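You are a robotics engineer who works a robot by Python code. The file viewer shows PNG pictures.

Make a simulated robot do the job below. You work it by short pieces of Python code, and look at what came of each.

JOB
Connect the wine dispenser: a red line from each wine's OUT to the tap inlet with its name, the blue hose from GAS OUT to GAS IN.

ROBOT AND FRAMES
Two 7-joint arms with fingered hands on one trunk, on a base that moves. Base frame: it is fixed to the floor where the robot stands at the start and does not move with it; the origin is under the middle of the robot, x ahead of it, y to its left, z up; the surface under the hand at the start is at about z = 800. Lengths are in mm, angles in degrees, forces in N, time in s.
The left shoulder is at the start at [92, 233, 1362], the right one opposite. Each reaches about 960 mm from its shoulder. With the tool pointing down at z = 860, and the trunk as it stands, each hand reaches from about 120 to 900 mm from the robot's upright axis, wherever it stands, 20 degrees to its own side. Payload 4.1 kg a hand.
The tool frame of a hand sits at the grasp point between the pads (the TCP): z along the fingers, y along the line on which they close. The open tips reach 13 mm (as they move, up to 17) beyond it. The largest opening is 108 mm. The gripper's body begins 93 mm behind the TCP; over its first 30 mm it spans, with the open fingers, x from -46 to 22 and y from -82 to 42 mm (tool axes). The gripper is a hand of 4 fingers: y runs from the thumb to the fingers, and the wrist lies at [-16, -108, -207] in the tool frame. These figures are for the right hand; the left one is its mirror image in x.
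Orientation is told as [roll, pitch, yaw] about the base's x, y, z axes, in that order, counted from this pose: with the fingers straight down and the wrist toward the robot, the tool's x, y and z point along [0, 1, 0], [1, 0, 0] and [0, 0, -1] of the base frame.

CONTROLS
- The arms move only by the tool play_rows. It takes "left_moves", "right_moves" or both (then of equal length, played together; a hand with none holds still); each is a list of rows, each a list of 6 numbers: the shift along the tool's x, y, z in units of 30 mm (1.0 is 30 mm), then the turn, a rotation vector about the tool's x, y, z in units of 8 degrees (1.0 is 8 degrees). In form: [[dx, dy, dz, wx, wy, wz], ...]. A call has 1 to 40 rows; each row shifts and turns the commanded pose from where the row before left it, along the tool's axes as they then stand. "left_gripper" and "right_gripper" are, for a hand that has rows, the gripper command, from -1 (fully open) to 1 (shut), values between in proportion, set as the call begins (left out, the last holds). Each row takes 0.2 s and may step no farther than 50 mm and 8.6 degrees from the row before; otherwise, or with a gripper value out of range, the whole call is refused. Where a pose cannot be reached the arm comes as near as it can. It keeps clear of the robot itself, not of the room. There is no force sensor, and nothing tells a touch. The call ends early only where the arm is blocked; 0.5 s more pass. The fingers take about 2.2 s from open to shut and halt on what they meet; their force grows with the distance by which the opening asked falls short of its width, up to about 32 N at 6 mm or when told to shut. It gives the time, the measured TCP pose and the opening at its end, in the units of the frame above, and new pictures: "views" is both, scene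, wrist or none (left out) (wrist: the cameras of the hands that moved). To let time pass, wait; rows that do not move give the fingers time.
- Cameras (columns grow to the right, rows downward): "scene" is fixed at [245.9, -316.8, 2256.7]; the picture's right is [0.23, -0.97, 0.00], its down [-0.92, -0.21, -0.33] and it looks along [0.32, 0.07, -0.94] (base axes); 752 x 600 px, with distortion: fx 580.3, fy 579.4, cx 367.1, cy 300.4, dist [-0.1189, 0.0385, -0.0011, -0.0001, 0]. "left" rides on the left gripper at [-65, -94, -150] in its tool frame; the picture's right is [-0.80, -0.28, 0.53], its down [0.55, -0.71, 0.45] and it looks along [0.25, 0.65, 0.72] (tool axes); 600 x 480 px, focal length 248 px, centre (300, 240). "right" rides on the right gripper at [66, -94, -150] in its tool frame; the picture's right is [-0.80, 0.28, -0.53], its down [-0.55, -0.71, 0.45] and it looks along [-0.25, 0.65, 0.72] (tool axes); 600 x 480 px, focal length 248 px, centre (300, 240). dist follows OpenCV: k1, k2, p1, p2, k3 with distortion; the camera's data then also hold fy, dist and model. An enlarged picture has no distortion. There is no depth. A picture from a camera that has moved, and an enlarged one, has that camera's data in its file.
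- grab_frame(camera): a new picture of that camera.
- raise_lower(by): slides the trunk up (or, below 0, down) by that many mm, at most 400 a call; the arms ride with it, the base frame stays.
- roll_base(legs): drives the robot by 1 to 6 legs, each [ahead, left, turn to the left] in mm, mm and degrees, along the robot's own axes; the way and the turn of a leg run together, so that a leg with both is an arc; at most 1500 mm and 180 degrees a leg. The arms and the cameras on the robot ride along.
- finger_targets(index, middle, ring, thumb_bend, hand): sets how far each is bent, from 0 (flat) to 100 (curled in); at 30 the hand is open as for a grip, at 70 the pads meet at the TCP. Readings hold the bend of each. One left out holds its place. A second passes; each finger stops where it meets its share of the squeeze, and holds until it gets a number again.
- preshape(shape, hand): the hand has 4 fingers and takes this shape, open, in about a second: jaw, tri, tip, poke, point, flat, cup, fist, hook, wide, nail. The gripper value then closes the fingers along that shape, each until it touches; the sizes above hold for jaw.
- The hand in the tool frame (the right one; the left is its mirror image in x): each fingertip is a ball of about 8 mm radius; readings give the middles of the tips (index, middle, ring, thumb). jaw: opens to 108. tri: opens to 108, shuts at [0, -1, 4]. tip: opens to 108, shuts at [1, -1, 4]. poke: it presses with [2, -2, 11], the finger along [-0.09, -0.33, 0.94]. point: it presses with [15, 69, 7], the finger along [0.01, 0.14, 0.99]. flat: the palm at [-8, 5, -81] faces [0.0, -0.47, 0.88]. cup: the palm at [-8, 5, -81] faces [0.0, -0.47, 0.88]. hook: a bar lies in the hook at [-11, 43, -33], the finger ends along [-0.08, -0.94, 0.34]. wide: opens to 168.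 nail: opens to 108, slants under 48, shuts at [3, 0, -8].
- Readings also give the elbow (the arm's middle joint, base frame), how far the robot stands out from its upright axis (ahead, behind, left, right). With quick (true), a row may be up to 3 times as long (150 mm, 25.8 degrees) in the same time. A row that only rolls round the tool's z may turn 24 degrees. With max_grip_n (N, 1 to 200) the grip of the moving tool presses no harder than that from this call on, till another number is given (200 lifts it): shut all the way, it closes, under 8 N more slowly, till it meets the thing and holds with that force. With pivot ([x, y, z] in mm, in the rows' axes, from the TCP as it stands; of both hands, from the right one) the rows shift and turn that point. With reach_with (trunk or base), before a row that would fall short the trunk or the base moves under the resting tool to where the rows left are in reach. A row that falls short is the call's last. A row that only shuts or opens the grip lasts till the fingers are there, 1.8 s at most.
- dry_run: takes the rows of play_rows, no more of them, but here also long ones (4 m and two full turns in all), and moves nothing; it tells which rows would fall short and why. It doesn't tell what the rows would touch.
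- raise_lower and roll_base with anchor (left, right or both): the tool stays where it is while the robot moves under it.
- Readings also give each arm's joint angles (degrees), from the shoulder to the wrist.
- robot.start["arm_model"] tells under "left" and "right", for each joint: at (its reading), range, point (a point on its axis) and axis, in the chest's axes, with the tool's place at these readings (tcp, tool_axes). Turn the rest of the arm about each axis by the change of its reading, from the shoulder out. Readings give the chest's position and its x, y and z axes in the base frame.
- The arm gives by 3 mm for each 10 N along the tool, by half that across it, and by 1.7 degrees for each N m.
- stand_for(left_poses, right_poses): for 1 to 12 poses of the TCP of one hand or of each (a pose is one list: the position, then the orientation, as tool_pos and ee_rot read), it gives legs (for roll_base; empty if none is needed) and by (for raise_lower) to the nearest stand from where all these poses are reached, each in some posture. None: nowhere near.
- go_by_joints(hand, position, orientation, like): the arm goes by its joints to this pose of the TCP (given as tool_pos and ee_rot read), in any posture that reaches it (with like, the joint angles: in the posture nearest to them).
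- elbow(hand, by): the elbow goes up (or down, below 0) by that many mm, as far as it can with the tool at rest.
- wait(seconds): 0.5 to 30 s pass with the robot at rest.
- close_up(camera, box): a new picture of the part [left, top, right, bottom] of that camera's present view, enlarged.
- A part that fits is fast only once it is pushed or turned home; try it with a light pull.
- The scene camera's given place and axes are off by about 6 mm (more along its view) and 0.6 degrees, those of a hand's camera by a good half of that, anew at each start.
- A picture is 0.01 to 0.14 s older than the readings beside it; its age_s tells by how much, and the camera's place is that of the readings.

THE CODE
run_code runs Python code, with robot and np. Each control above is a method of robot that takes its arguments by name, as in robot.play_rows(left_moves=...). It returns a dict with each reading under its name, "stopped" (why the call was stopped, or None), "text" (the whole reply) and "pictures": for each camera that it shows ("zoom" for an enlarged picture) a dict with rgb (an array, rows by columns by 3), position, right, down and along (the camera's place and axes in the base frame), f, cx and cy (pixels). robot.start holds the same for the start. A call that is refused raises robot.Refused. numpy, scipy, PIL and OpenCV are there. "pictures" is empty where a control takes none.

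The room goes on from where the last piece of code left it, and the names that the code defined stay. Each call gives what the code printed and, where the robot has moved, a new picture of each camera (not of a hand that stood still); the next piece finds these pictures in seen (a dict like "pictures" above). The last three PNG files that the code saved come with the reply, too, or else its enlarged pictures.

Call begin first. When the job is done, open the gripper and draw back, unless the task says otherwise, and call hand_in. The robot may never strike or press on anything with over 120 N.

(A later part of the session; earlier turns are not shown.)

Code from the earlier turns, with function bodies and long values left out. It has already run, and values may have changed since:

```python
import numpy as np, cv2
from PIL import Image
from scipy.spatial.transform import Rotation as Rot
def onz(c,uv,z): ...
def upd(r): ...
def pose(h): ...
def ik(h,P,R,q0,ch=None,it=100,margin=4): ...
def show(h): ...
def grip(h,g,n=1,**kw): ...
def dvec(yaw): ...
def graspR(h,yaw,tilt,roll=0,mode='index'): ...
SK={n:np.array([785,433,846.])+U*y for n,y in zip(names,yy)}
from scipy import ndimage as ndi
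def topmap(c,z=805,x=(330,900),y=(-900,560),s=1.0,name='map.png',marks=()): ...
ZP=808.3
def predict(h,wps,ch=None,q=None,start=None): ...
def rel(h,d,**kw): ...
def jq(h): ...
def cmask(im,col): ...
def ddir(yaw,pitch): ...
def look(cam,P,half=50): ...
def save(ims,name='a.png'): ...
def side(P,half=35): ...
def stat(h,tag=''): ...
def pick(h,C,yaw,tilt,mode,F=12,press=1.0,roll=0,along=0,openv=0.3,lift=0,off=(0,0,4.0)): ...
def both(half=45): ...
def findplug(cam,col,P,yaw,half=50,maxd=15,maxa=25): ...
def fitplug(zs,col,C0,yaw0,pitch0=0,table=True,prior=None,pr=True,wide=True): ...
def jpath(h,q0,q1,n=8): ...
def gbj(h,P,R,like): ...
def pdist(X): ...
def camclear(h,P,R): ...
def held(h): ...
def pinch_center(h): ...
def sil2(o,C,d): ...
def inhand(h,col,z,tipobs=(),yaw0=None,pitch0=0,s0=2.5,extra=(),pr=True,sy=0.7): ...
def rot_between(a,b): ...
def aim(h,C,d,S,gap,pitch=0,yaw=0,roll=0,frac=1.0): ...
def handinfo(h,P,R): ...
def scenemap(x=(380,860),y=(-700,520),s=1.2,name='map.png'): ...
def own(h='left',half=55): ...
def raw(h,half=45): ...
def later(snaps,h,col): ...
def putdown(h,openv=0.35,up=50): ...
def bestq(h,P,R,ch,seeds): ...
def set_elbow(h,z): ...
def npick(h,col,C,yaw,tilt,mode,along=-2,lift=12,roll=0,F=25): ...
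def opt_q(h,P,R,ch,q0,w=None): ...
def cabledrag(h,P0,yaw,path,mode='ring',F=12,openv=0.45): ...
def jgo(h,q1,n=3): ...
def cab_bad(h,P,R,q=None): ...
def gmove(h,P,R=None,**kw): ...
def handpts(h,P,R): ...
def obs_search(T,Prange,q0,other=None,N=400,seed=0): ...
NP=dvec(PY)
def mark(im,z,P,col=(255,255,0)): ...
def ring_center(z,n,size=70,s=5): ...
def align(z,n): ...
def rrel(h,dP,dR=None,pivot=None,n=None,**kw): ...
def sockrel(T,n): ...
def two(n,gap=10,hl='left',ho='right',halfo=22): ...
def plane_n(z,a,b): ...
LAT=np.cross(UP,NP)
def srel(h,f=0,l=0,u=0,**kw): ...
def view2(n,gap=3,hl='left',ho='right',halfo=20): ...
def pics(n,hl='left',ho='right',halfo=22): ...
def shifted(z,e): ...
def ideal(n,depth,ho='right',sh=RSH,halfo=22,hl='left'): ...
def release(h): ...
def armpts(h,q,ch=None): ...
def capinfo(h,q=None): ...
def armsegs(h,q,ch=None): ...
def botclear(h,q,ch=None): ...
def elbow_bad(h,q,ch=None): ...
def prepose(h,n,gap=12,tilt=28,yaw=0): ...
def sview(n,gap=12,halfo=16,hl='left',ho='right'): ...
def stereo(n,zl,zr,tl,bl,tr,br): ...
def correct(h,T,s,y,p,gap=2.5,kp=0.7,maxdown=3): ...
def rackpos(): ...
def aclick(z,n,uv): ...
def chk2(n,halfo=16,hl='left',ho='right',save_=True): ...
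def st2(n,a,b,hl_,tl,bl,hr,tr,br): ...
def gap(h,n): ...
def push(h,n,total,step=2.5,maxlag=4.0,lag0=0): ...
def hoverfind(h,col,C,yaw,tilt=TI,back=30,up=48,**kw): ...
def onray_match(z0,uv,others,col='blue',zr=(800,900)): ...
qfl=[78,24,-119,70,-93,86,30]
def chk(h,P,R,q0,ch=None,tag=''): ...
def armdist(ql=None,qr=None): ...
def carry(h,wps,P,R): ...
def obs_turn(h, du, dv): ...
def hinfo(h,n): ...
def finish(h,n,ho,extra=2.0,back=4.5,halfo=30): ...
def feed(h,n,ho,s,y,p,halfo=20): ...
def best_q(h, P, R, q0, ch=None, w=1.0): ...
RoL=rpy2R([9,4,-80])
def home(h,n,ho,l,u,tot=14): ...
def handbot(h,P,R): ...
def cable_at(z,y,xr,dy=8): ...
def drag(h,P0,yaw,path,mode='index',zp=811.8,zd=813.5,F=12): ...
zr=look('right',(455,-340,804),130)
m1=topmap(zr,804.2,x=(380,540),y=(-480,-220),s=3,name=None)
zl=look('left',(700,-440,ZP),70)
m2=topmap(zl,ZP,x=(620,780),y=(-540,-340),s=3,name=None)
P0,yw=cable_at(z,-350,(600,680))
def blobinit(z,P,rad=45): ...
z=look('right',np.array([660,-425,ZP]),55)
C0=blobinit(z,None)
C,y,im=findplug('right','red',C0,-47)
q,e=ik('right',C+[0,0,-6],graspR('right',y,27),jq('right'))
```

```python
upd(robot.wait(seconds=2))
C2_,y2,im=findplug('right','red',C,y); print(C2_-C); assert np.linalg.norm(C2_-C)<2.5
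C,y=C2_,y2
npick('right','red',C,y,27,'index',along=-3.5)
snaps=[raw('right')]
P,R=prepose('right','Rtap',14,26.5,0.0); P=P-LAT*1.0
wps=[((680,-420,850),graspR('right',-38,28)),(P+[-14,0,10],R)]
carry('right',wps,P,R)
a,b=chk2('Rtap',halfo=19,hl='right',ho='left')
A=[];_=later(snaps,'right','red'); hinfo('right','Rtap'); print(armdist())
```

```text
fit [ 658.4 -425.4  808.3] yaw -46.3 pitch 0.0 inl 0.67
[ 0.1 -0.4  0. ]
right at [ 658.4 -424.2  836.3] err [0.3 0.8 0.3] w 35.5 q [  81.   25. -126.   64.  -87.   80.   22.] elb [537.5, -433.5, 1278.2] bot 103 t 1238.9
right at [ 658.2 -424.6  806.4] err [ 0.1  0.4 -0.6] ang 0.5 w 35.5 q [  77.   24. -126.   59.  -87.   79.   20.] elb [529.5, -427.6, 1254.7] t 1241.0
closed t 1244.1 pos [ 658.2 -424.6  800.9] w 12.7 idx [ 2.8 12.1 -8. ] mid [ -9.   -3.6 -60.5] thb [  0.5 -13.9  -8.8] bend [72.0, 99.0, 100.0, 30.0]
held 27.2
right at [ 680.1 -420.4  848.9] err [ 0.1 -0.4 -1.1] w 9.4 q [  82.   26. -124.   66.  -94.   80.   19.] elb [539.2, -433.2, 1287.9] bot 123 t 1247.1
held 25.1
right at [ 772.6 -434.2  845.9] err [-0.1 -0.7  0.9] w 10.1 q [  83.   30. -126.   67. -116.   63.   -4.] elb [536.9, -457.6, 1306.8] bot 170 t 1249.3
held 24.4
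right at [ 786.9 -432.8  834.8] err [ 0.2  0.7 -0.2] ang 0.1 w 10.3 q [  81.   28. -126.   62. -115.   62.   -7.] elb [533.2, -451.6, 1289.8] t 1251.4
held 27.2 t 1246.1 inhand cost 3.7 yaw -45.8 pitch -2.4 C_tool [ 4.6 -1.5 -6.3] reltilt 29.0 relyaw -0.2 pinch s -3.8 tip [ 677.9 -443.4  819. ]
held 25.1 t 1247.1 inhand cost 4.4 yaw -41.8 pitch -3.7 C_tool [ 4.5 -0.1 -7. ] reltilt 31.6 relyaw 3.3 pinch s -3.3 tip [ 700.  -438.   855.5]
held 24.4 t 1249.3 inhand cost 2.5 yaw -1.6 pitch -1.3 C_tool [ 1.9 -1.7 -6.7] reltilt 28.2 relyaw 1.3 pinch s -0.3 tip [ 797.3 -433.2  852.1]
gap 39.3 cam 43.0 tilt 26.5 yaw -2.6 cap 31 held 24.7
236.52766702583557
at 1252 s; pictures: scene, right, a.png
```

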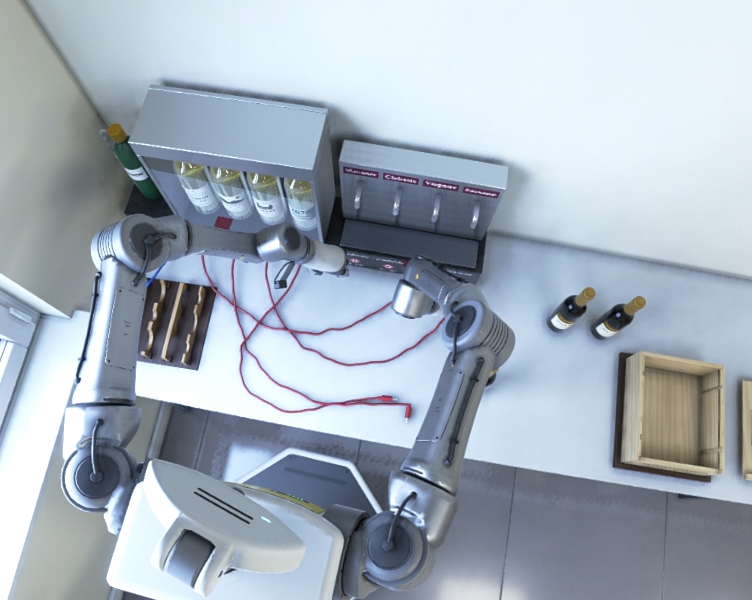

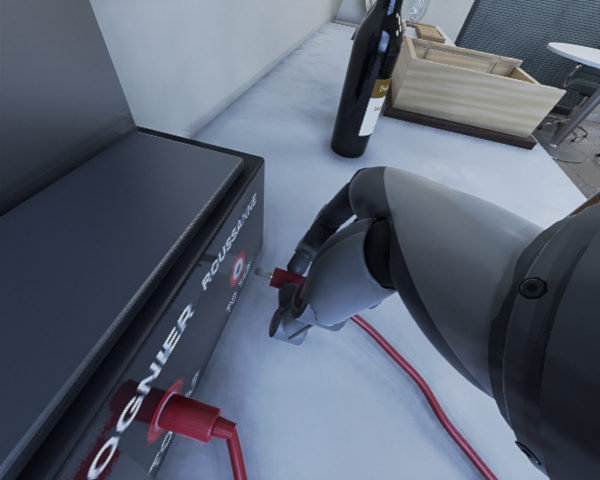

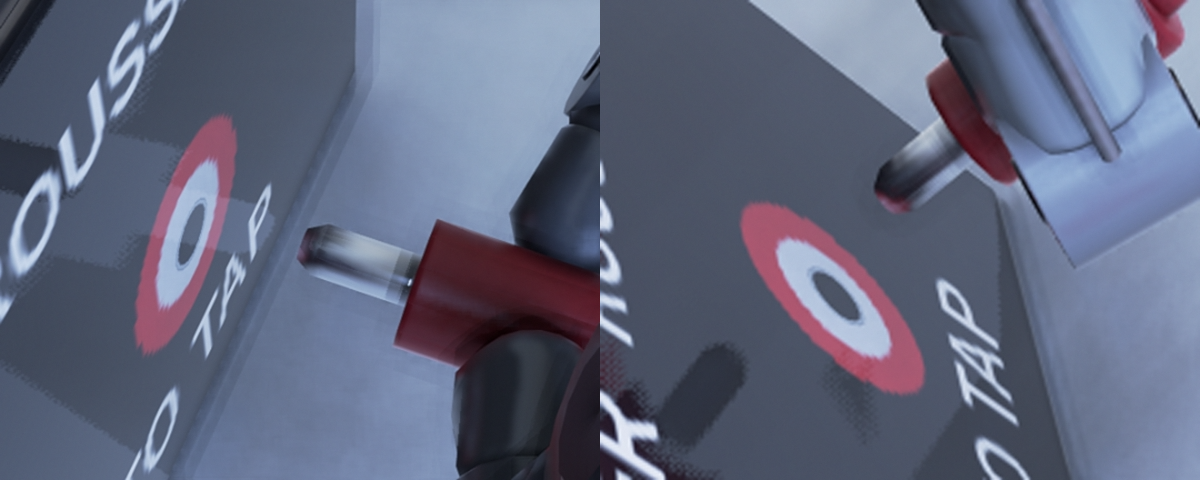

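```python
T,s,y,p=st2('Rtap',a,b,(191,234),(300,246),(600,340),(236,296),(286,199),(520,12))
correct('right',T,s,y*0.4,p,gap=2.5,maxdown=2.0)
a,b=chk2('Rtap',halfo=19,hl='right',ho='left'); hinfo('right','Rtap')
```

```text
tip gap,left,up [13.1 -0.   3.9] [0.3, 0.3] yaw 3.8 pitch 9.3
gap 31.0 cam 27.8 tilt 24.5 yaw -3.3 cap 14 held 25.7
at 1255 s; pictures: scene, right, a.png
```

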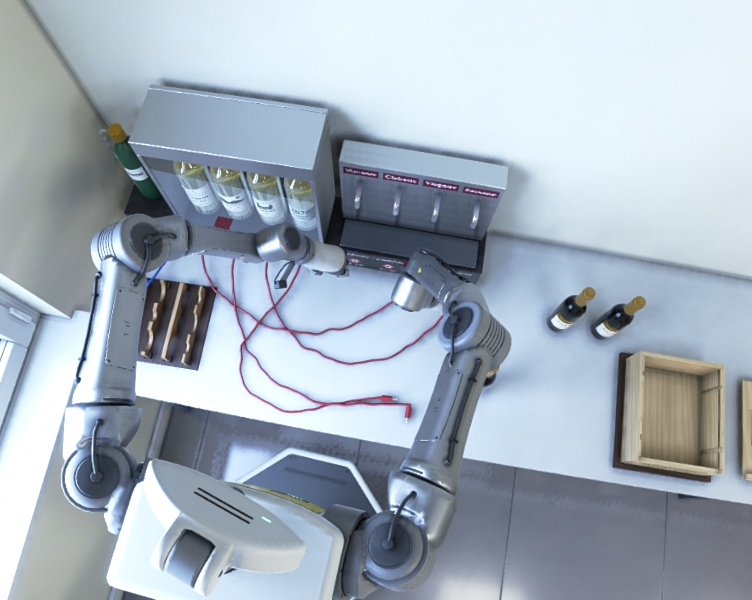

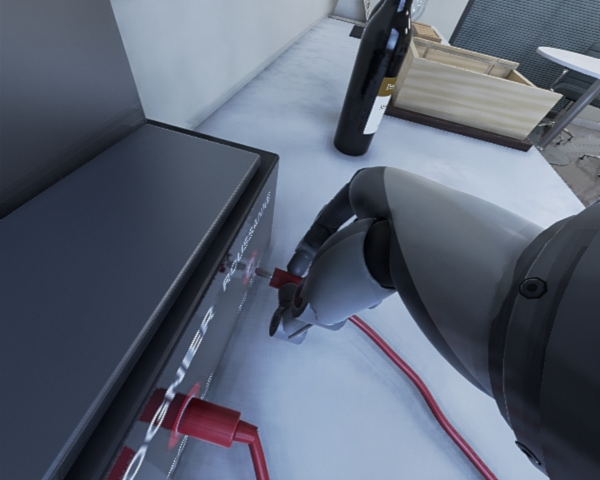

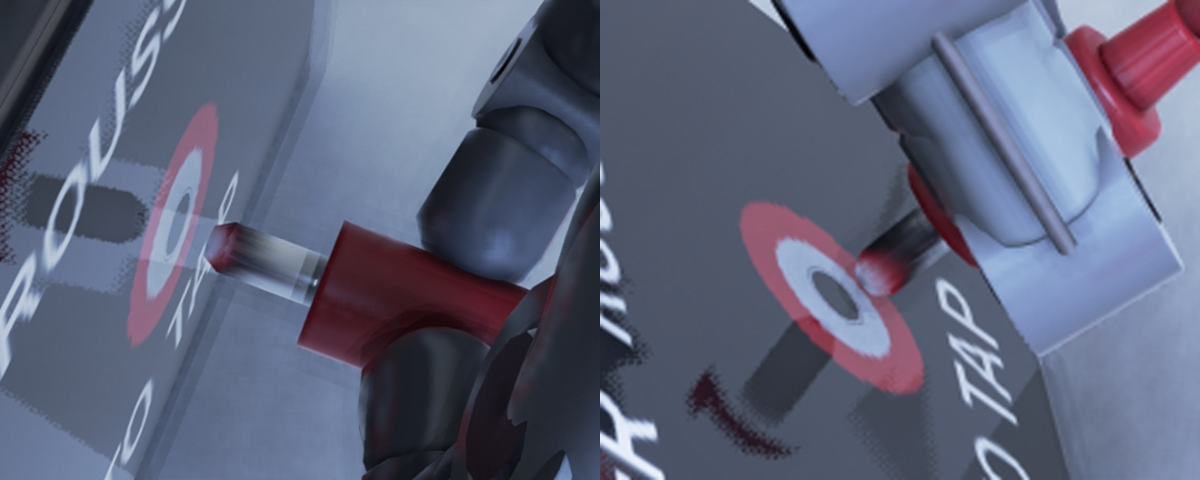

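```python
T,s,y,p=st2('Rtap',a,b,(179,223),(208,245),(600,368),(236,296),(269,279),(585,15))
feed('right','Rtap','left',s,y,p)
```

```text
tip gap,left,up [ 4.   0.7 -1.2] [0.4, 0.4] yaw 2.9 pitch 7.3
gap 22.1 cam 18.9 tilt 24.5 yaw -3.3 cap 6 held 23.9
at 1257 s; pictures: scene, right, a.png
```

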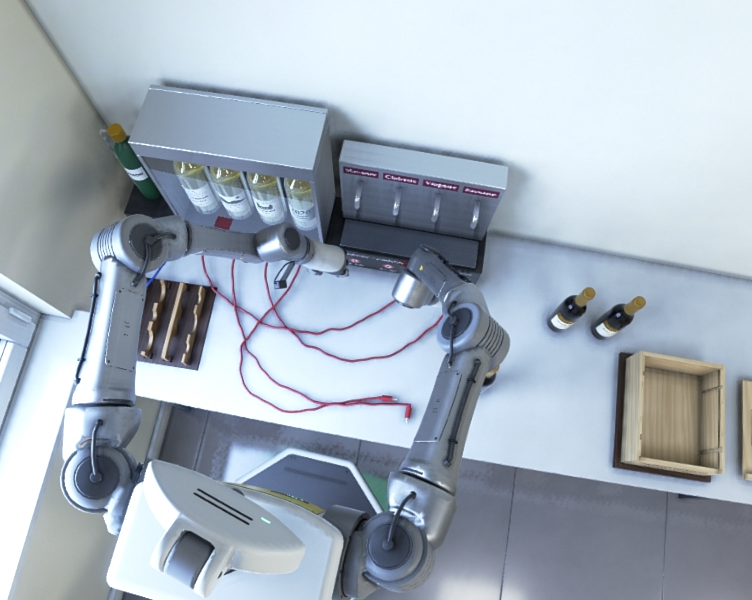

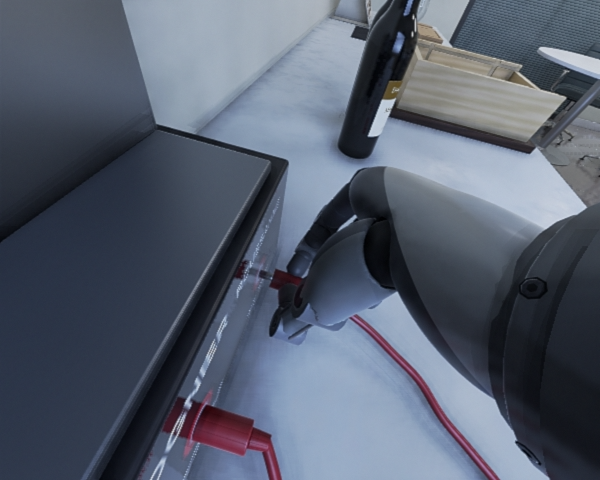

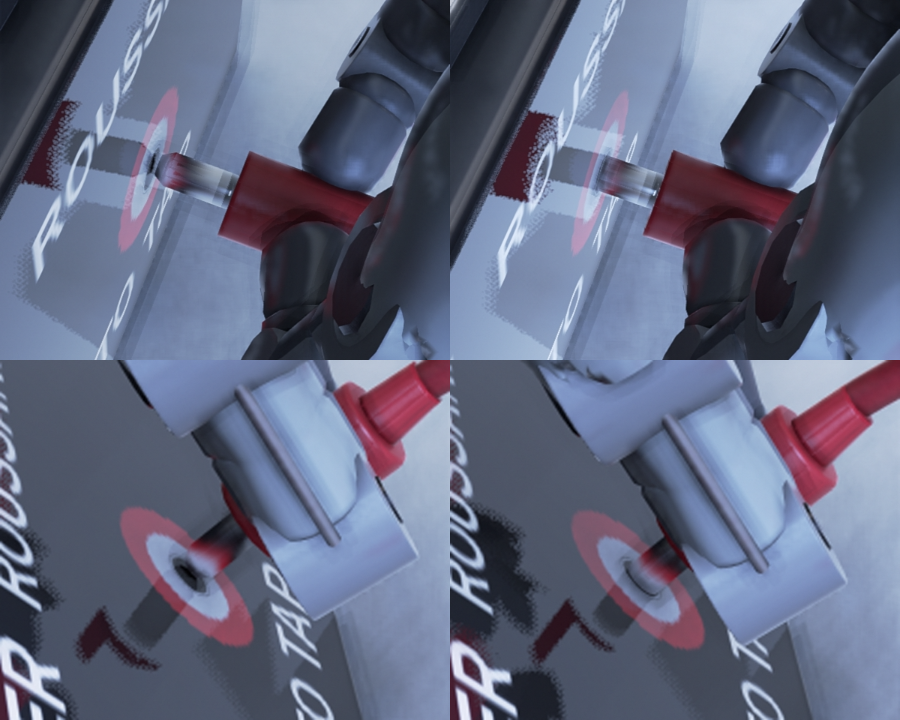

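```python
srel('right',0,0,0,dR=Rot.from_rotvec(LAT*np.radians(-1.2)).as_matrix(),pivot=pinch_center('right'))
home('right','Rtap','left',0.7,3.0)
```

```text
gap 22.3 cam 21.3 tilt 25.2 yaw -3.3 cap 8 held 22.7
push (gap,lag) [(19.8, -0.1), (18.4, 1.1), (17.7, 2.9), (14.0, 1.7), (11.9, 2.0), (11.7, 3.3)] held 22.7
gap 11.7 cam 11.3 tilt 25.4 yaw -3.3 cap -1 held 22.7
at 1262 s; pictures: scene, right, a.png
```

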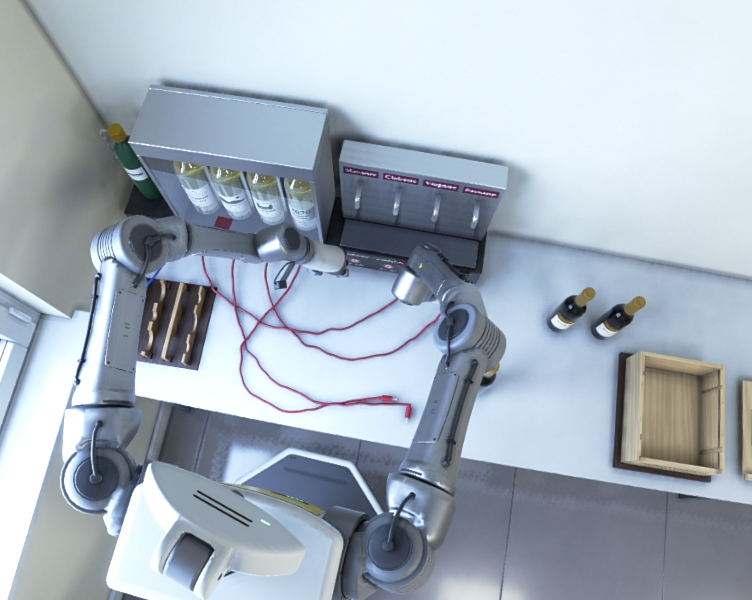

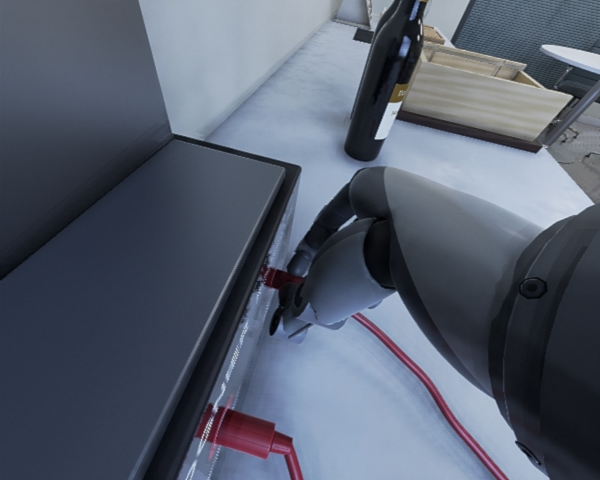

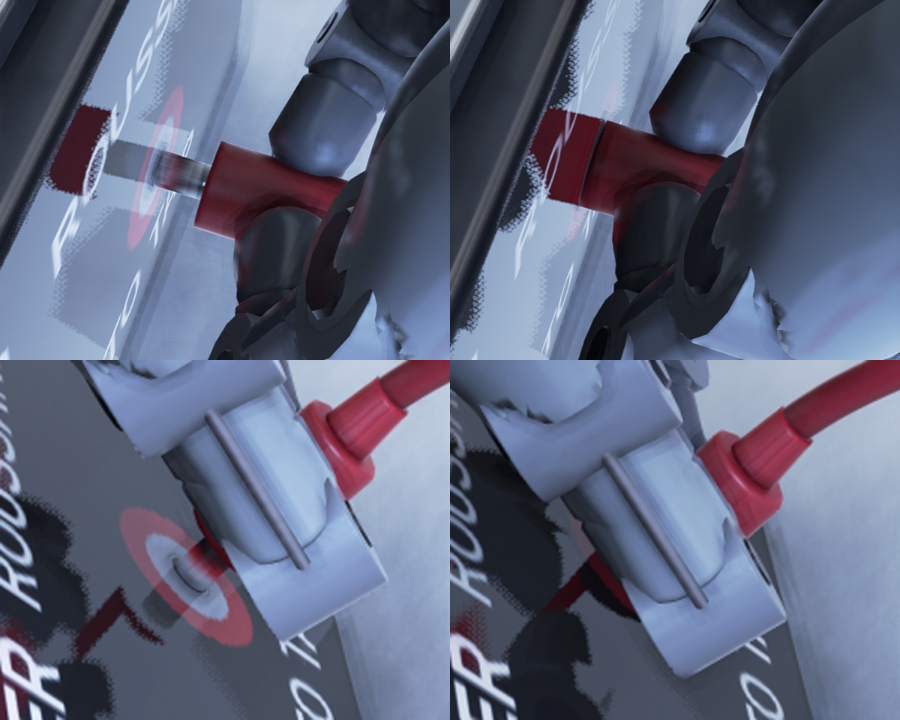

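```python
finish('right','Rtap','left',extra=2.0,back=4.5)
gmove('left',(700,30,980),RoL); gmove('left',(670,170,1020),RoL)
gmove('right',(690,-420,960),graspR('right',-30,25))
gmove('right',(690,-450,1080),graspR('right',-20,25))
z=scenemap(x=(340,860),y=(-520,300),s=1.7)
```

```text
gap 11.0 cam 9.8 tilt 25.2 yaw -3.4 cap -0 held 22.7
10.971494200105976
left at [699.5  29.7 980. ] err [-0.5 -0.3  0. ] w 31.7 q [  93.   55. -132.   95.   -8.   13.   78.] elb [476.2, 293.8, 1417.8] bot 537 t 1271.9
left at [ 668.   171.9 1020.8] err [-2.   1.9  0.8] w 31.7 q [  93.   75. -130.   96.  -18.   27.   76.] elb [390.2, 384.1, 1437.1] bot 673 t 1275.7
right at [ 691.3 -419.8  960.6] err [1.3 0.2 0.6] w 36.1 q [  92.   36. -120.   81.  -95.   85.   12.] elb [534.9, -475.7, 1381.9] bot 129 t 1278.4
right at [ 688.8 -450.6 1080.3] err [-1.2 -0.6  0.3] w 36.1 q [ 105.   49. -121.   96.  -97.   86.    3.] elb [492.4, -525.0, 1481.6] bot 131 t 1280.5
at 1280 s; pictures: scene, right, left, a.png, map.png
```

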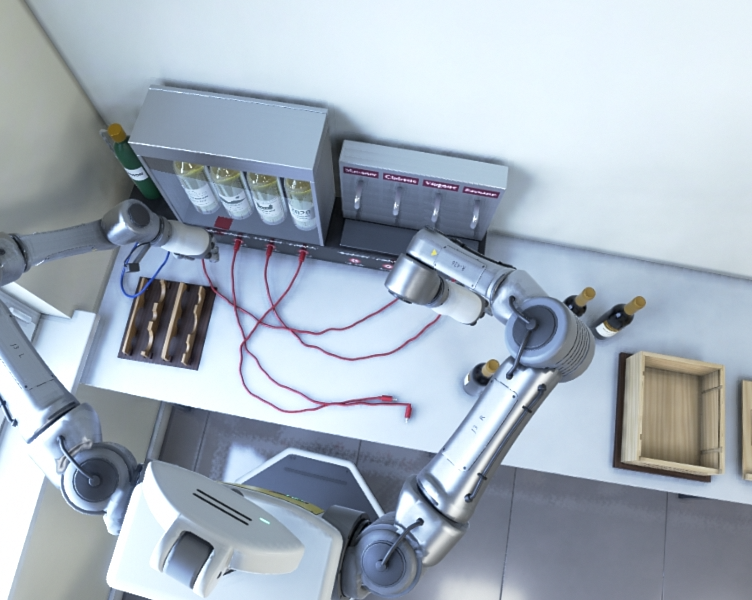

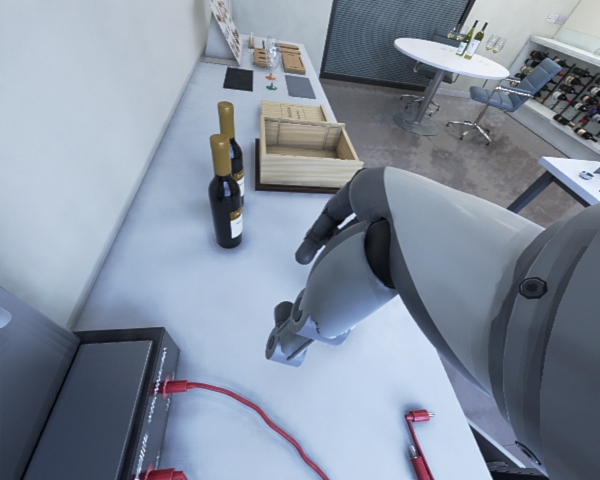

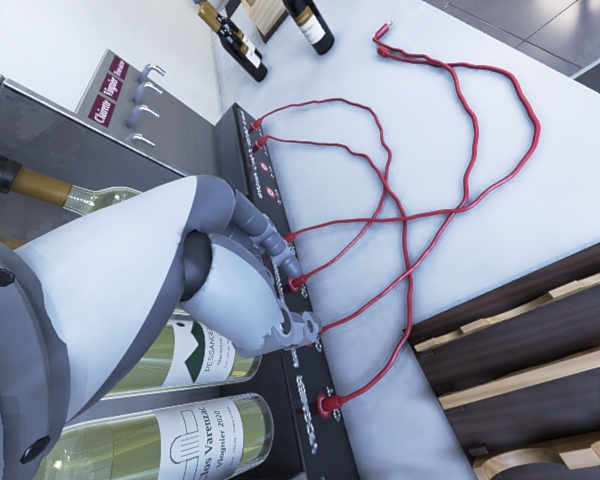

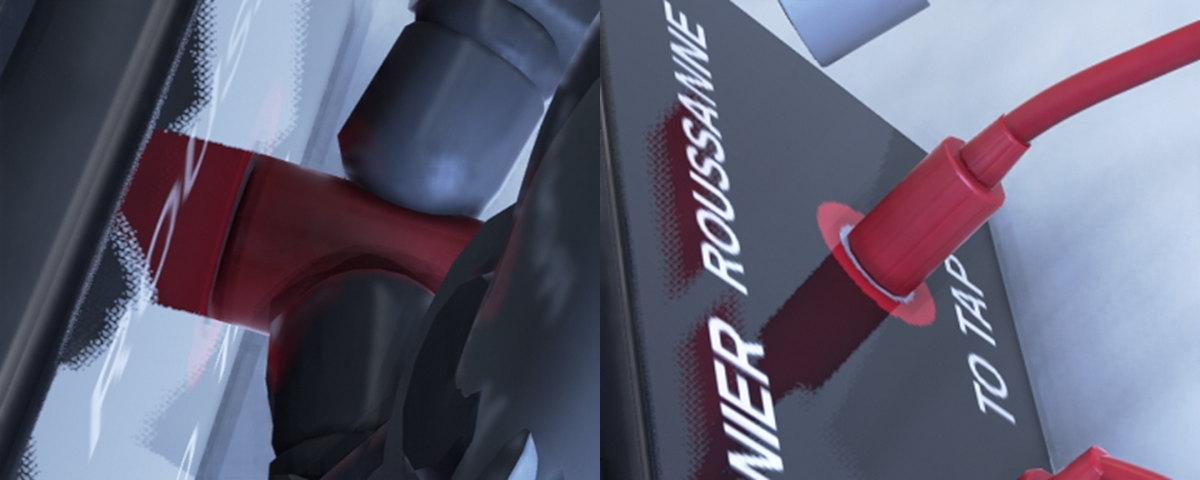

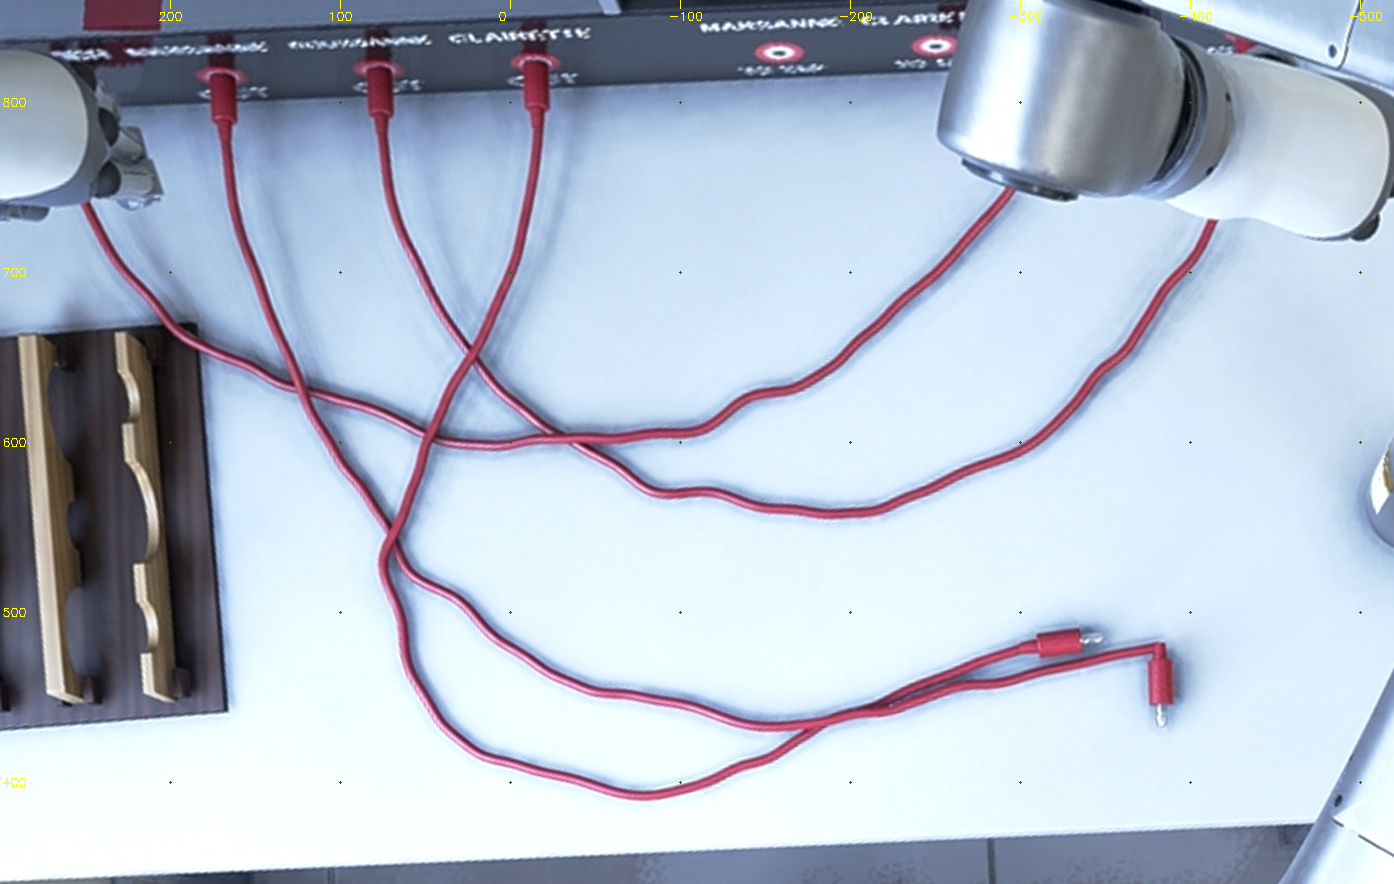

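```python
a1=look('left',(540,68,808),45)['rgb']; a2=cv2.resize(look('scene',(540,68,808),45)['rgb'],(600,480))
b1=look('left',(440,-200,806),55)['rgb']; b2=cv2.resize(look('scene',(440,-200,806),60)['rgb'],(600,480))
Image.fromarray(np.vstack([np.hstack([a1,a2]),np.hstack([b1,b2])])).save('a.png')
```

```text
at 1280 s; pictures: a.png
```

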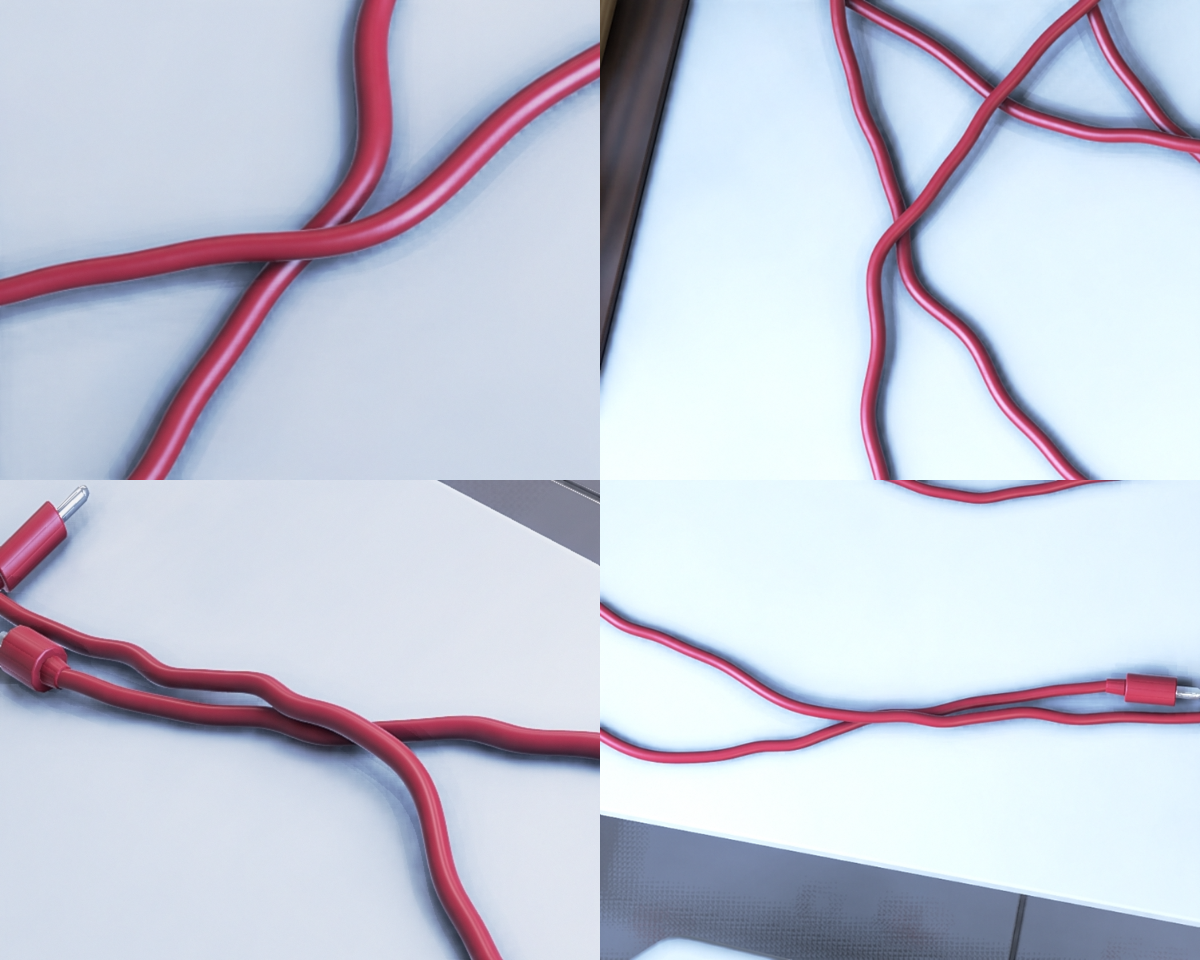

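```python
for P,yw,t in [((473,-400),-105,28),((476,-402),-90,28),((476,-402),-80,28),((450,-355),-80,30),((454,-404),-80,30),((454,-404),-60,30),((482,-322),-86,28),((460,-382),0,0),((460,-382),0,-20),((460,-330),45,-10),((460,-300),80,-10)]:
    R_=graspR('right',yw,t); o=best_q('right',np.r_[P,803],R_,qfl); print(P,yw,t,o[1] if o else None,'hand',round(handbot('right',np.r_[P,803],R_)))
```

```text
(473, -400) -105 28 mg 17 bot 77 q [  74.   32. -130.   73.  -54.   70.   60.] elb [ 518. -491. 1250.] wr [ 606. -320.  978.] hand 52
(476, -402) -90 28 mg 19 bot 101 q [  74.   30. -128.   75.  -65.   73.   57.] elb [ 522. -475. 1248.] wr [ 584. -291.  978.] hand 75
(476, -402) -80 28 mg 22 bot 112 q [  73.   29. -125.   78.  -74.   76.   57.] elb [ 521. -470. 1242.] wr [ 563. -273.  978.] hand 90
(450, -355) -80 30 mg 18 bot 153 q [  76.   22. -129.   79.  -69.   74.   63.] elb [ 530. -419. 1240.] wr [ 536. -220.  974.] hand 144
(454, -404) -80 30 mg 16 bot 123 q [  76.   27. -131.   81.  -71.   72.   60.] elb [ 527. -453. 1250.] wr [ 540. -269.  974.] hand 96
(454, -404) -60 30 mg 21 bot 131 q [  74.   26. -126.   88.  -89.   79.   60.] elb [ 524. -448. 1236.] wr [ 489. -248.  974.] hand 111
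(482, -322) -86 28 mg 21 bot 157 q [  75.   20. -126.   70.  -63.   76.   59.] elb [ 528. -410. 1233.] wr [ 582. -203.  978.] hand 161
(460, -382) 0 0 mg 24 bot 144 q [  75.   31. -123.  102. -112.   79.    8.] elb [ 523. -479. 1259.] wr [ 444. -274. 1010.] hand 83
(460, -382) 0 -20 mg 21 bot 144 q [  78.   30. -126.   90.  -90.   75.  -20.] elb [ 529. -469. 1271.] wr [ 516. -274. 1003.] hand 73
(460, -330) 45 -10 mg 22 bot 187 q [  78.   22. -125.  107. -126.   83.  -19.] elb [ 535. -412. 1259.] wr [ 398. -239. 1010.] hand 121
(460, -300) 80 -10 mg 17 bot 214 q [  80.   19. -129.  116. -147.   84.  -34.] elb [ 537. -392. 1260.] wr [ 357. -262. 1010.] hand 156
at 1280 s; pictures: none, as the robot has not moved
```

```python
gmove('right',(620,-330,1020),graspR('right',-10,15))
gmove('right',(470,-350,930),graspR('right',0,0))
gmove('right',(437,-382,858),graspR('right',0,0)); print(handbot('right',*pose('right')))
z=look('right',np.array([460,-382,ZP]),55); C0=blobinit(z,None); print(C0)
C,y,im=findplug('right','red',np.array([460,-382,ZP]),180); save([im,z['rgb']])
```

```text
right at [ 620.8 -329.8 1018.8] err [ 0.8  0.2 -1.2] w 36.1 q [ 102.   36. -117.  100.  -93.   86.    6.] elb [528.6, -455.3, 1440.3] bot 183 t 1283.2
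right at [ 470.6 -349.4  930.1] err [0.6 0.6 0.1] w 36.1 q [  92.   34. -121.  115.  -99.   81.   10.] elb [536.4, -461.3, 1368.0] bot 167 t 1286.3
right at [ 438.1 -383.   857.4] err [ 1.1 -1.  -0.6] w 36.1 q [  83.   32. -126.  113. -108.   78.   16.] elb [534.7, -468.9, 1312.8] bot 161 t 1288.2
99.53531355502616
[ 459.1 -383.6  808.3]
fit [ 457.8 -380.8  808.3] yaw 181.8 pitch 0.0 inl 0.71
at 1288 s; pictures: scene, right, a.png
```

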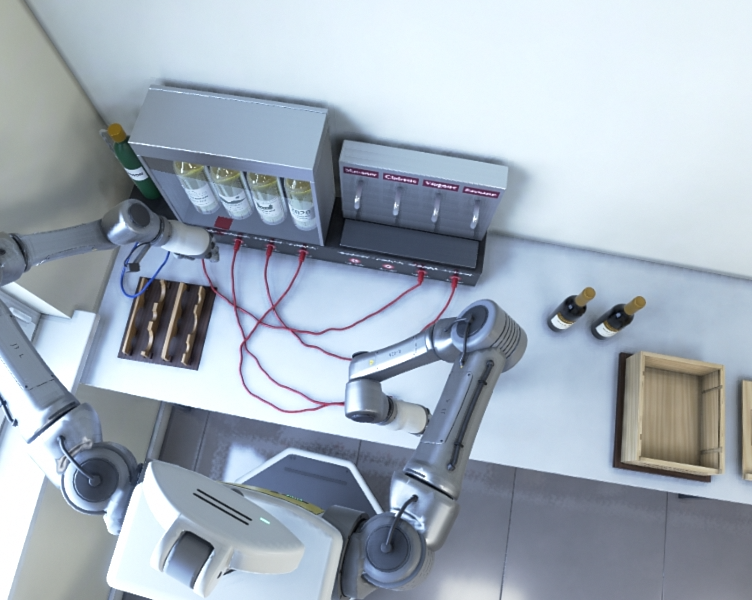

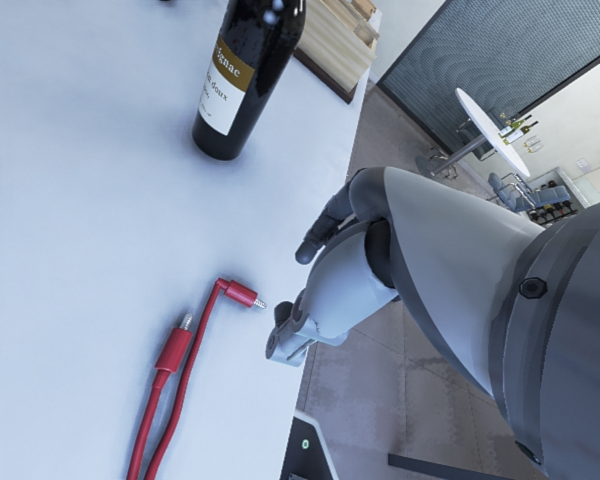

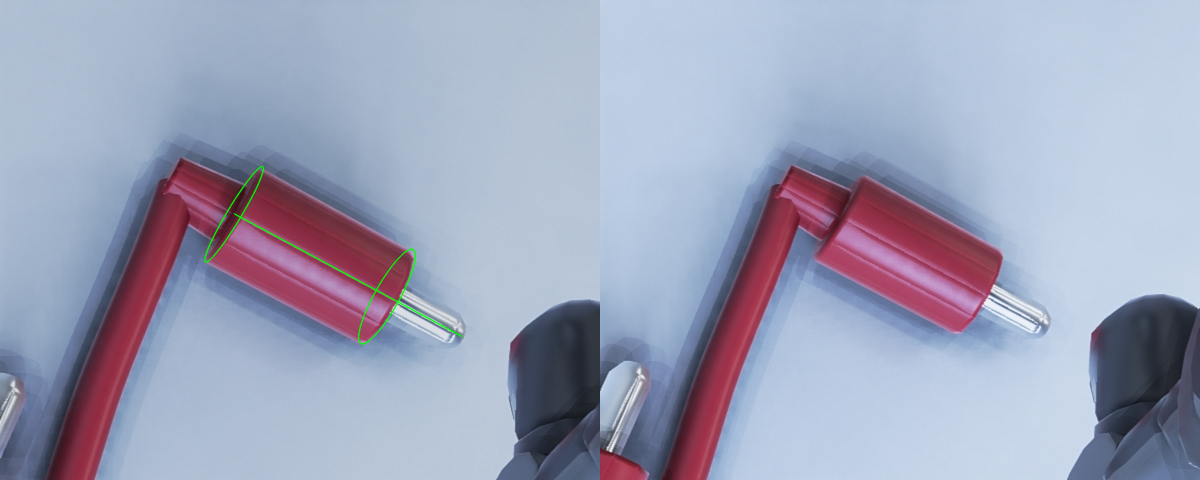

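```python
hy=y-180
npick('right','red',C,hy,-8,'index',along=-2,F=18,lift=8)
predict('right',[((445,-385,812),graspR('right',45,-8)),((438,-388,810),graspR('right',92,-8))])
for P,y_ in [((445,-385,812),45),((438,-388,810),92)]:
    gmove('right',P,graspR('right',y_,-8)); print(held('right')); assert held('right')>21
putdown('right',up=55)
gmove('right',(450,-360,890),graspR('right',0,5))
gmove('right',(440,-345,880),graspR('right',-85,27))
upd(robot.wait(seconds=4))
zr=look('right',(460,-360,ZP),110); m1=topmap(zr,ZP-2,x=(380,540),y=(-460,-260),s=3,name=None)
zl=look('left',(460,-360,ZP),70); m2=topmap(zl,ZP-2,x=(380,540),y=(-460,-260),s=3,name=None); save([m1,m2])
```

```text
right at [ 452.4 -380.1  837.8] err [-1.2  0.8  2.1] w 36.1 q [  82.   32. -126.  104. -102.   76.   -0.] elb [530.4, -474.9, 1299.2] bot 153 t 1289.0
right at [ 453.9 -380.3  807. ] err [0.3 0.6 0.3] ang 0.5 w 36.1 q [  79.   30. -127.  100. -103.   74.   -0.] elb [531.7, -462.5, 1274.4] t 1291.0
closed t 1294.2 pos [ 453.2 -381.4  799.3] w 13.6 idx [ 2.5 13.6 -8.7] mid [ -9.3  -3.6 -60.5] thb [  2.  -11.   -9.6] bend [72.0, 99.0, 100.0, 30.0]
held 25.1
  pred [ 445. -385.  812.] e 0.000 q [  84.   21. -137.  114. -129.   75.   -7.] elb [ 542. -404. 1290.] wr [ 378. -299. 1019.]
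  pred [ 438. -388.  810.] e 0.112 q [  85.   18. -143.  125. -156.   80.  -27.] elb [ 542. -387. 1287.] wr [ 339. -341. 1024.]
right at [ 447.  -384.3  812.7] err [2.  0.7 0.7] w 11.0 q [  80.   27. -130.  115. -132.   81.  -13.] elb [534.6, -449.1, 1273.1] bot 151 t 1299.7
25.1
Traceback (most recent call last):
  File "code180", line 5, in <module>
    gmove('right',P,graspR('right',y_,-8)); print(held('right')); assert held('right')>21
    ~~~~~^^^^^^^^^^^^^^^^^^^^^^^^^^^^^^^^^
  File "code62", line 14, in gmove
    return _g(h,P,R,**kw)
  File "code41", line 17, in gmove
    raise RuntimeError('GUARD %s seg %d/%d bot %d %s elb %s e %.3f q %s'%(h,i,n,bc,eb,fk(h,qn)[2][3].round(),e,qn.round()))
RuntimeError: GUARD right seg 3/3 bot 165 None elb [ 543. -392. 1288.] e 0.138 q [  85.   19. -141.  124. -154.   80.  -30.]
at 1302 s; pictures: scene, right
```

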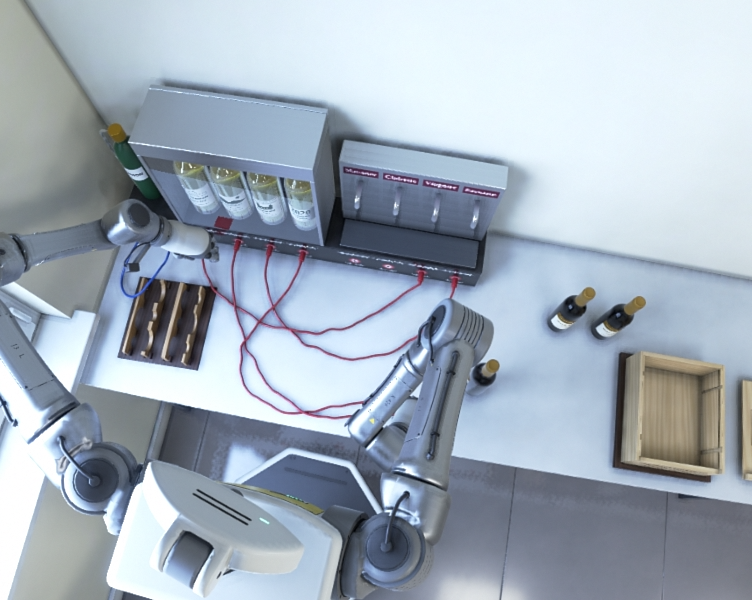

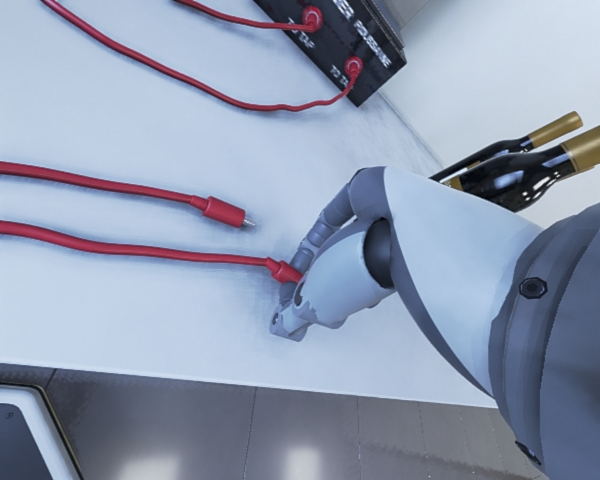

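```python
show('right'); P,R=pose('right')
rel('right',[0,18,0],n=3)
putdown('right',up=55)
gmove('right',(450,-350,890),graspR('right',10,0))
gmove('right',(445,-335,870),graspR('right',-95,27))
upd(robot.wait(seconds=4))
zr=look('right',(460,-360,ZP),110); m1=topmap(zr,ZP-2,x=(380,540),y=(-460,-260),s=3,name=None)
zl=look('left',(460,-360,ZP),70); m2=topmap(zl,ZP-2,x=(380,540),y=(-460,-260),s=3,name=None); save([m1,m2])
```

```text
right pos [440.3, -384.9, 809.9] rot [-8.3, 0.3, -13.7] w 11.0 q [81.9, 22.2, -141.1, 123.9, -154.3, 82.3, -18.9] stopped None
right at [ 450.5 -348.1  888.8] err [ 0.5  1.9 -1.2] w 35.5 q [  81.   34. -115.  117. -112.   90.    7.] elb [529.5, -481.9, 1298.9] bot 177 t 1311.7
Traceback (most recent call last):
  File "code181", line 5, in <module>
    gmove('right',(445,-335,870),graspR('right',-95,27))
    ~~~~~^^^^^^^^^^^^^^^^^^^^^^^^^^^^^^^^^^^^^^^^^^^^^^^
  File "code62", line 14, in gmove
    return _g(h,P,R,**kw)
  File "code41", line 17, in gmove
    raise RuntimeError('GUARD %s seg %d/%d bot %d %s elb %s e %.3f q %s'%(h,i,n,bc,eb,fk(h,qn)[2][3].round(),e,qn.round()))
RuntimeError: GUARD right seg 6/6 bot 93 None elb [ 499. -514. 1217.] e 0.000 q [  65.   35. -100.   87.  -78.   90.   76.]
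at 1317 s; pictures: scene, right
```

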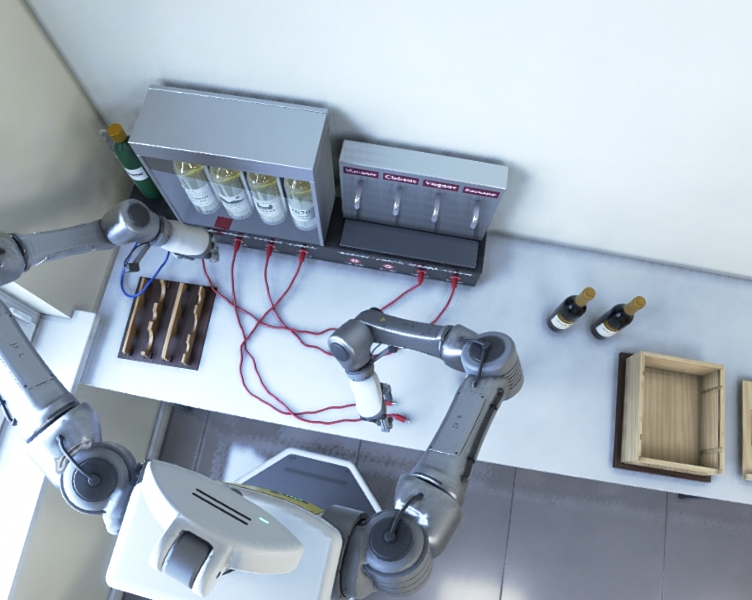

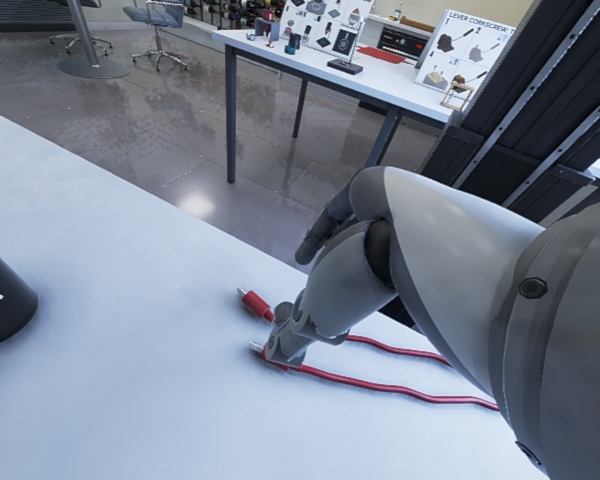

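```python
print(botclear('right',jq('right'))); set_elbow('right',1320); print(botclear('right',jq('right')))
zr=look('right',(455,-360,ZP),80); m1=topmap(zr,ZP-2,x=(380,540),y=(-460,-260),s=3,name=None)
z=look('right',np.array([438,-375,ZP]),40); C0=blobinit(z,None); print(C0)
C,y,im=findplug('right','red',C0,-104); save([m1,im])
for P in (C-dvec(y)*30+[0,0,48],C+[0,0,-6]):
    q,e=ik('right',P,graspR('right',y,28),jq('right')); print(e,q.round(),botclear('right',q),handbot('right',P,graspR('right',y,28)))
```

```text
116.37987658036661
elbow [545.9, -413.4, 1317.2] [  88.   24. -133.   92.  -58.   69.   56.]
190.95944974697096
[ 440.9 -364.4  808.3]
fit [ 440.6 -365.1  808.3] yaw -100.3 pitch 0.0 inl 0.63
0.00043047670397793796 [  84.   27. -133.   86.  -50.   66.   67.] 159.25402678101 146.18622629134978
0.0006111729780006689 [  78.   27. -135.   80.  -52.   64.   63.] 113.73051568596458 97.91074477866474
at 1318 s; pictures: scene, a.png
```

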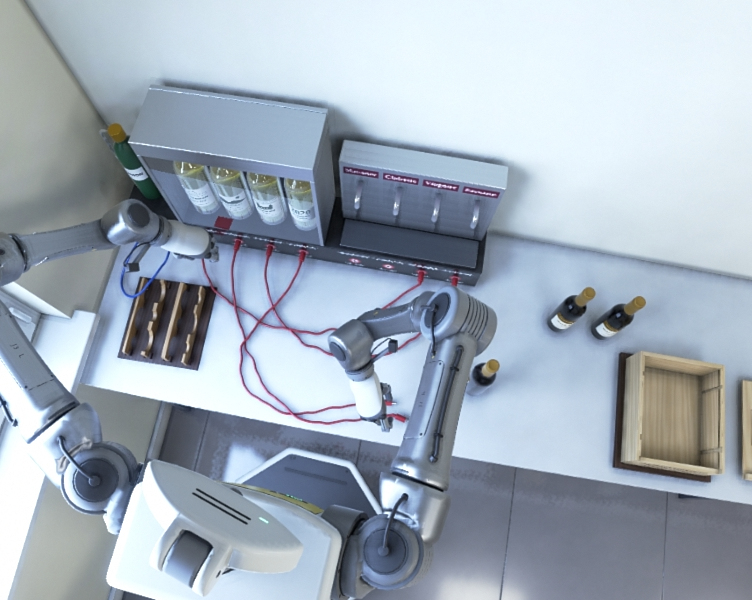

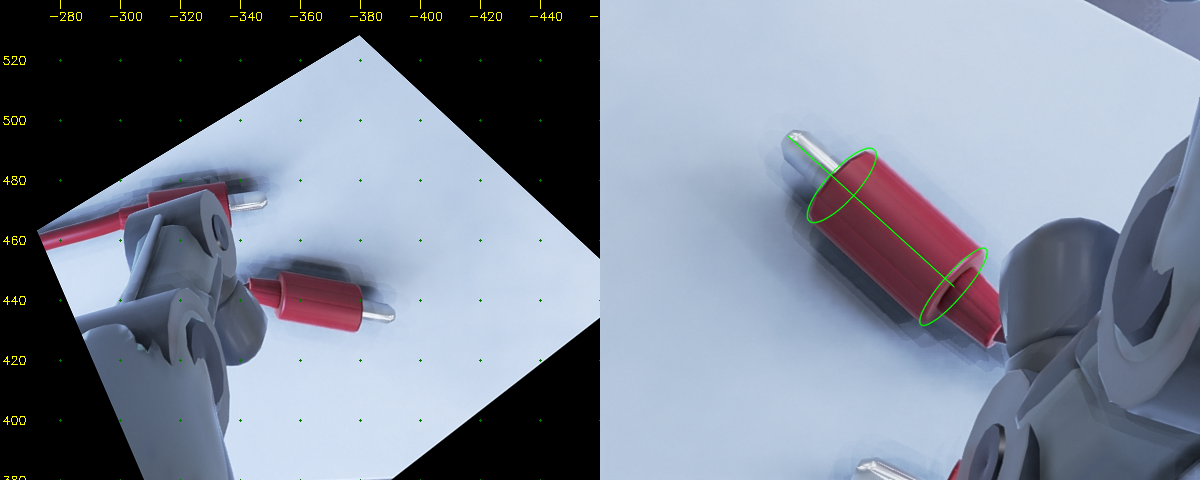

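```python
gmove('left',(722,135,915),RoL); print(capinfo('left'),min(pdist(p)-r for p,r in handpts('left',*pose('left'))))
C,y,im=hoverfind('right','red',C,y,tilt=28)
P,R=prepose('right','Mtap',14,28.5,3.0); P=P-LAT*1.0
wps=[((460,-350,890),graspR('right',-90,30)),((580,-260,925),graspR('right',-50,30)),((690,-185,890),graspR('right',-12,29)),(P+[-14,0,10],R)]
predict('right',[(C+[0,0,-6],graspR('right',y,28))]+wps)
q=jq('right')
for p_,r_ in wps+[(P+NP*26,R)]:
    q,e=ik('right',np.array(p_,float),r_,q); print(round(armdist(None,q)),capinfo('right',q),round(botclear('right',q)))
save([im,look('left',SK['Mtap']-NP*8,50)['rgb']])
```

```text
left at [723.4 139.3 916.1] err [1.4 4.3 1.1] w 31.7 q [  78.   61. -122.   80.  -11.   25.   69.] elb [447.2, 343.7, 1346.2] bot 648 t 1320.3
(array([ 643.3,  307.5, 1071.3]), np.float64(108.88017222378699)) 35.78152622306477
right at [ 448.2 -336.1  856.3] err [ 2.3 -0.5  0. ] w 35.5 q [  80.   30. -126.   85.  -56.   70.   70.] elb [530.0, -461.8, 1284.3] bot 146 t 1321.9
fit [ 440.8 -366.2  808.3] yaw -100.5 pitch 0.0 inl 0.69
  pred [ 440.8 -366.2  802.3] e 0.000 q [  74.   29. -129.   79.  -58.   68.   66.] elb [ 523. -469. 1245.] wr [ 567. -276.  977.]
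  pred [ 460. -350.  890.] e 0.000 q [  85.   29. -128.   88.  -59.   74.   67.] elb [ 541. -445. 1316.] wr [ 568. -232. 1061.]
  pred [ 580. -260.  925.] e 0.000 q [  94.   12. -126.   75.  -70.   86.   41.] elb [ 543. -317. 1344.] wr [ 587. -100. 1096.]
  pred [ 690. -185.  890.] e 0.000 q [  94.    1. -130.   60.  -88.   78.   11.] elb [ 525. -252. 1320.] wr [ 600.  -55. 1063.]
  pred [ 761.  -163.8  845. ] e 0.000 q [  87.   -3. -132.   43.  -95.   69.   -7.] elb [ 513. -243. 1265.] wr [ 642.  -62. 1019.]
423 (array([ 647.6, -298.7, 1030.2]), np.float64(140.9241333923628)) 170
308 (array([ 689.8, -134.3, 1099.8]), np.float64(107.41253289541217)) 231
247 (array([ 700.6,  -59.4, 1103.4]), np.float64(92.28496722804275)) 328
229 (array([ 733.2,  -67.8, 1077.4]), np.float64(52.562652841432154)) 345
218 (array([ 762.8,  -85.4, 1076.9]), np.float64(17.827453899174717)) 332
at 1322 s; pictures: scene, right, left, a.png
```

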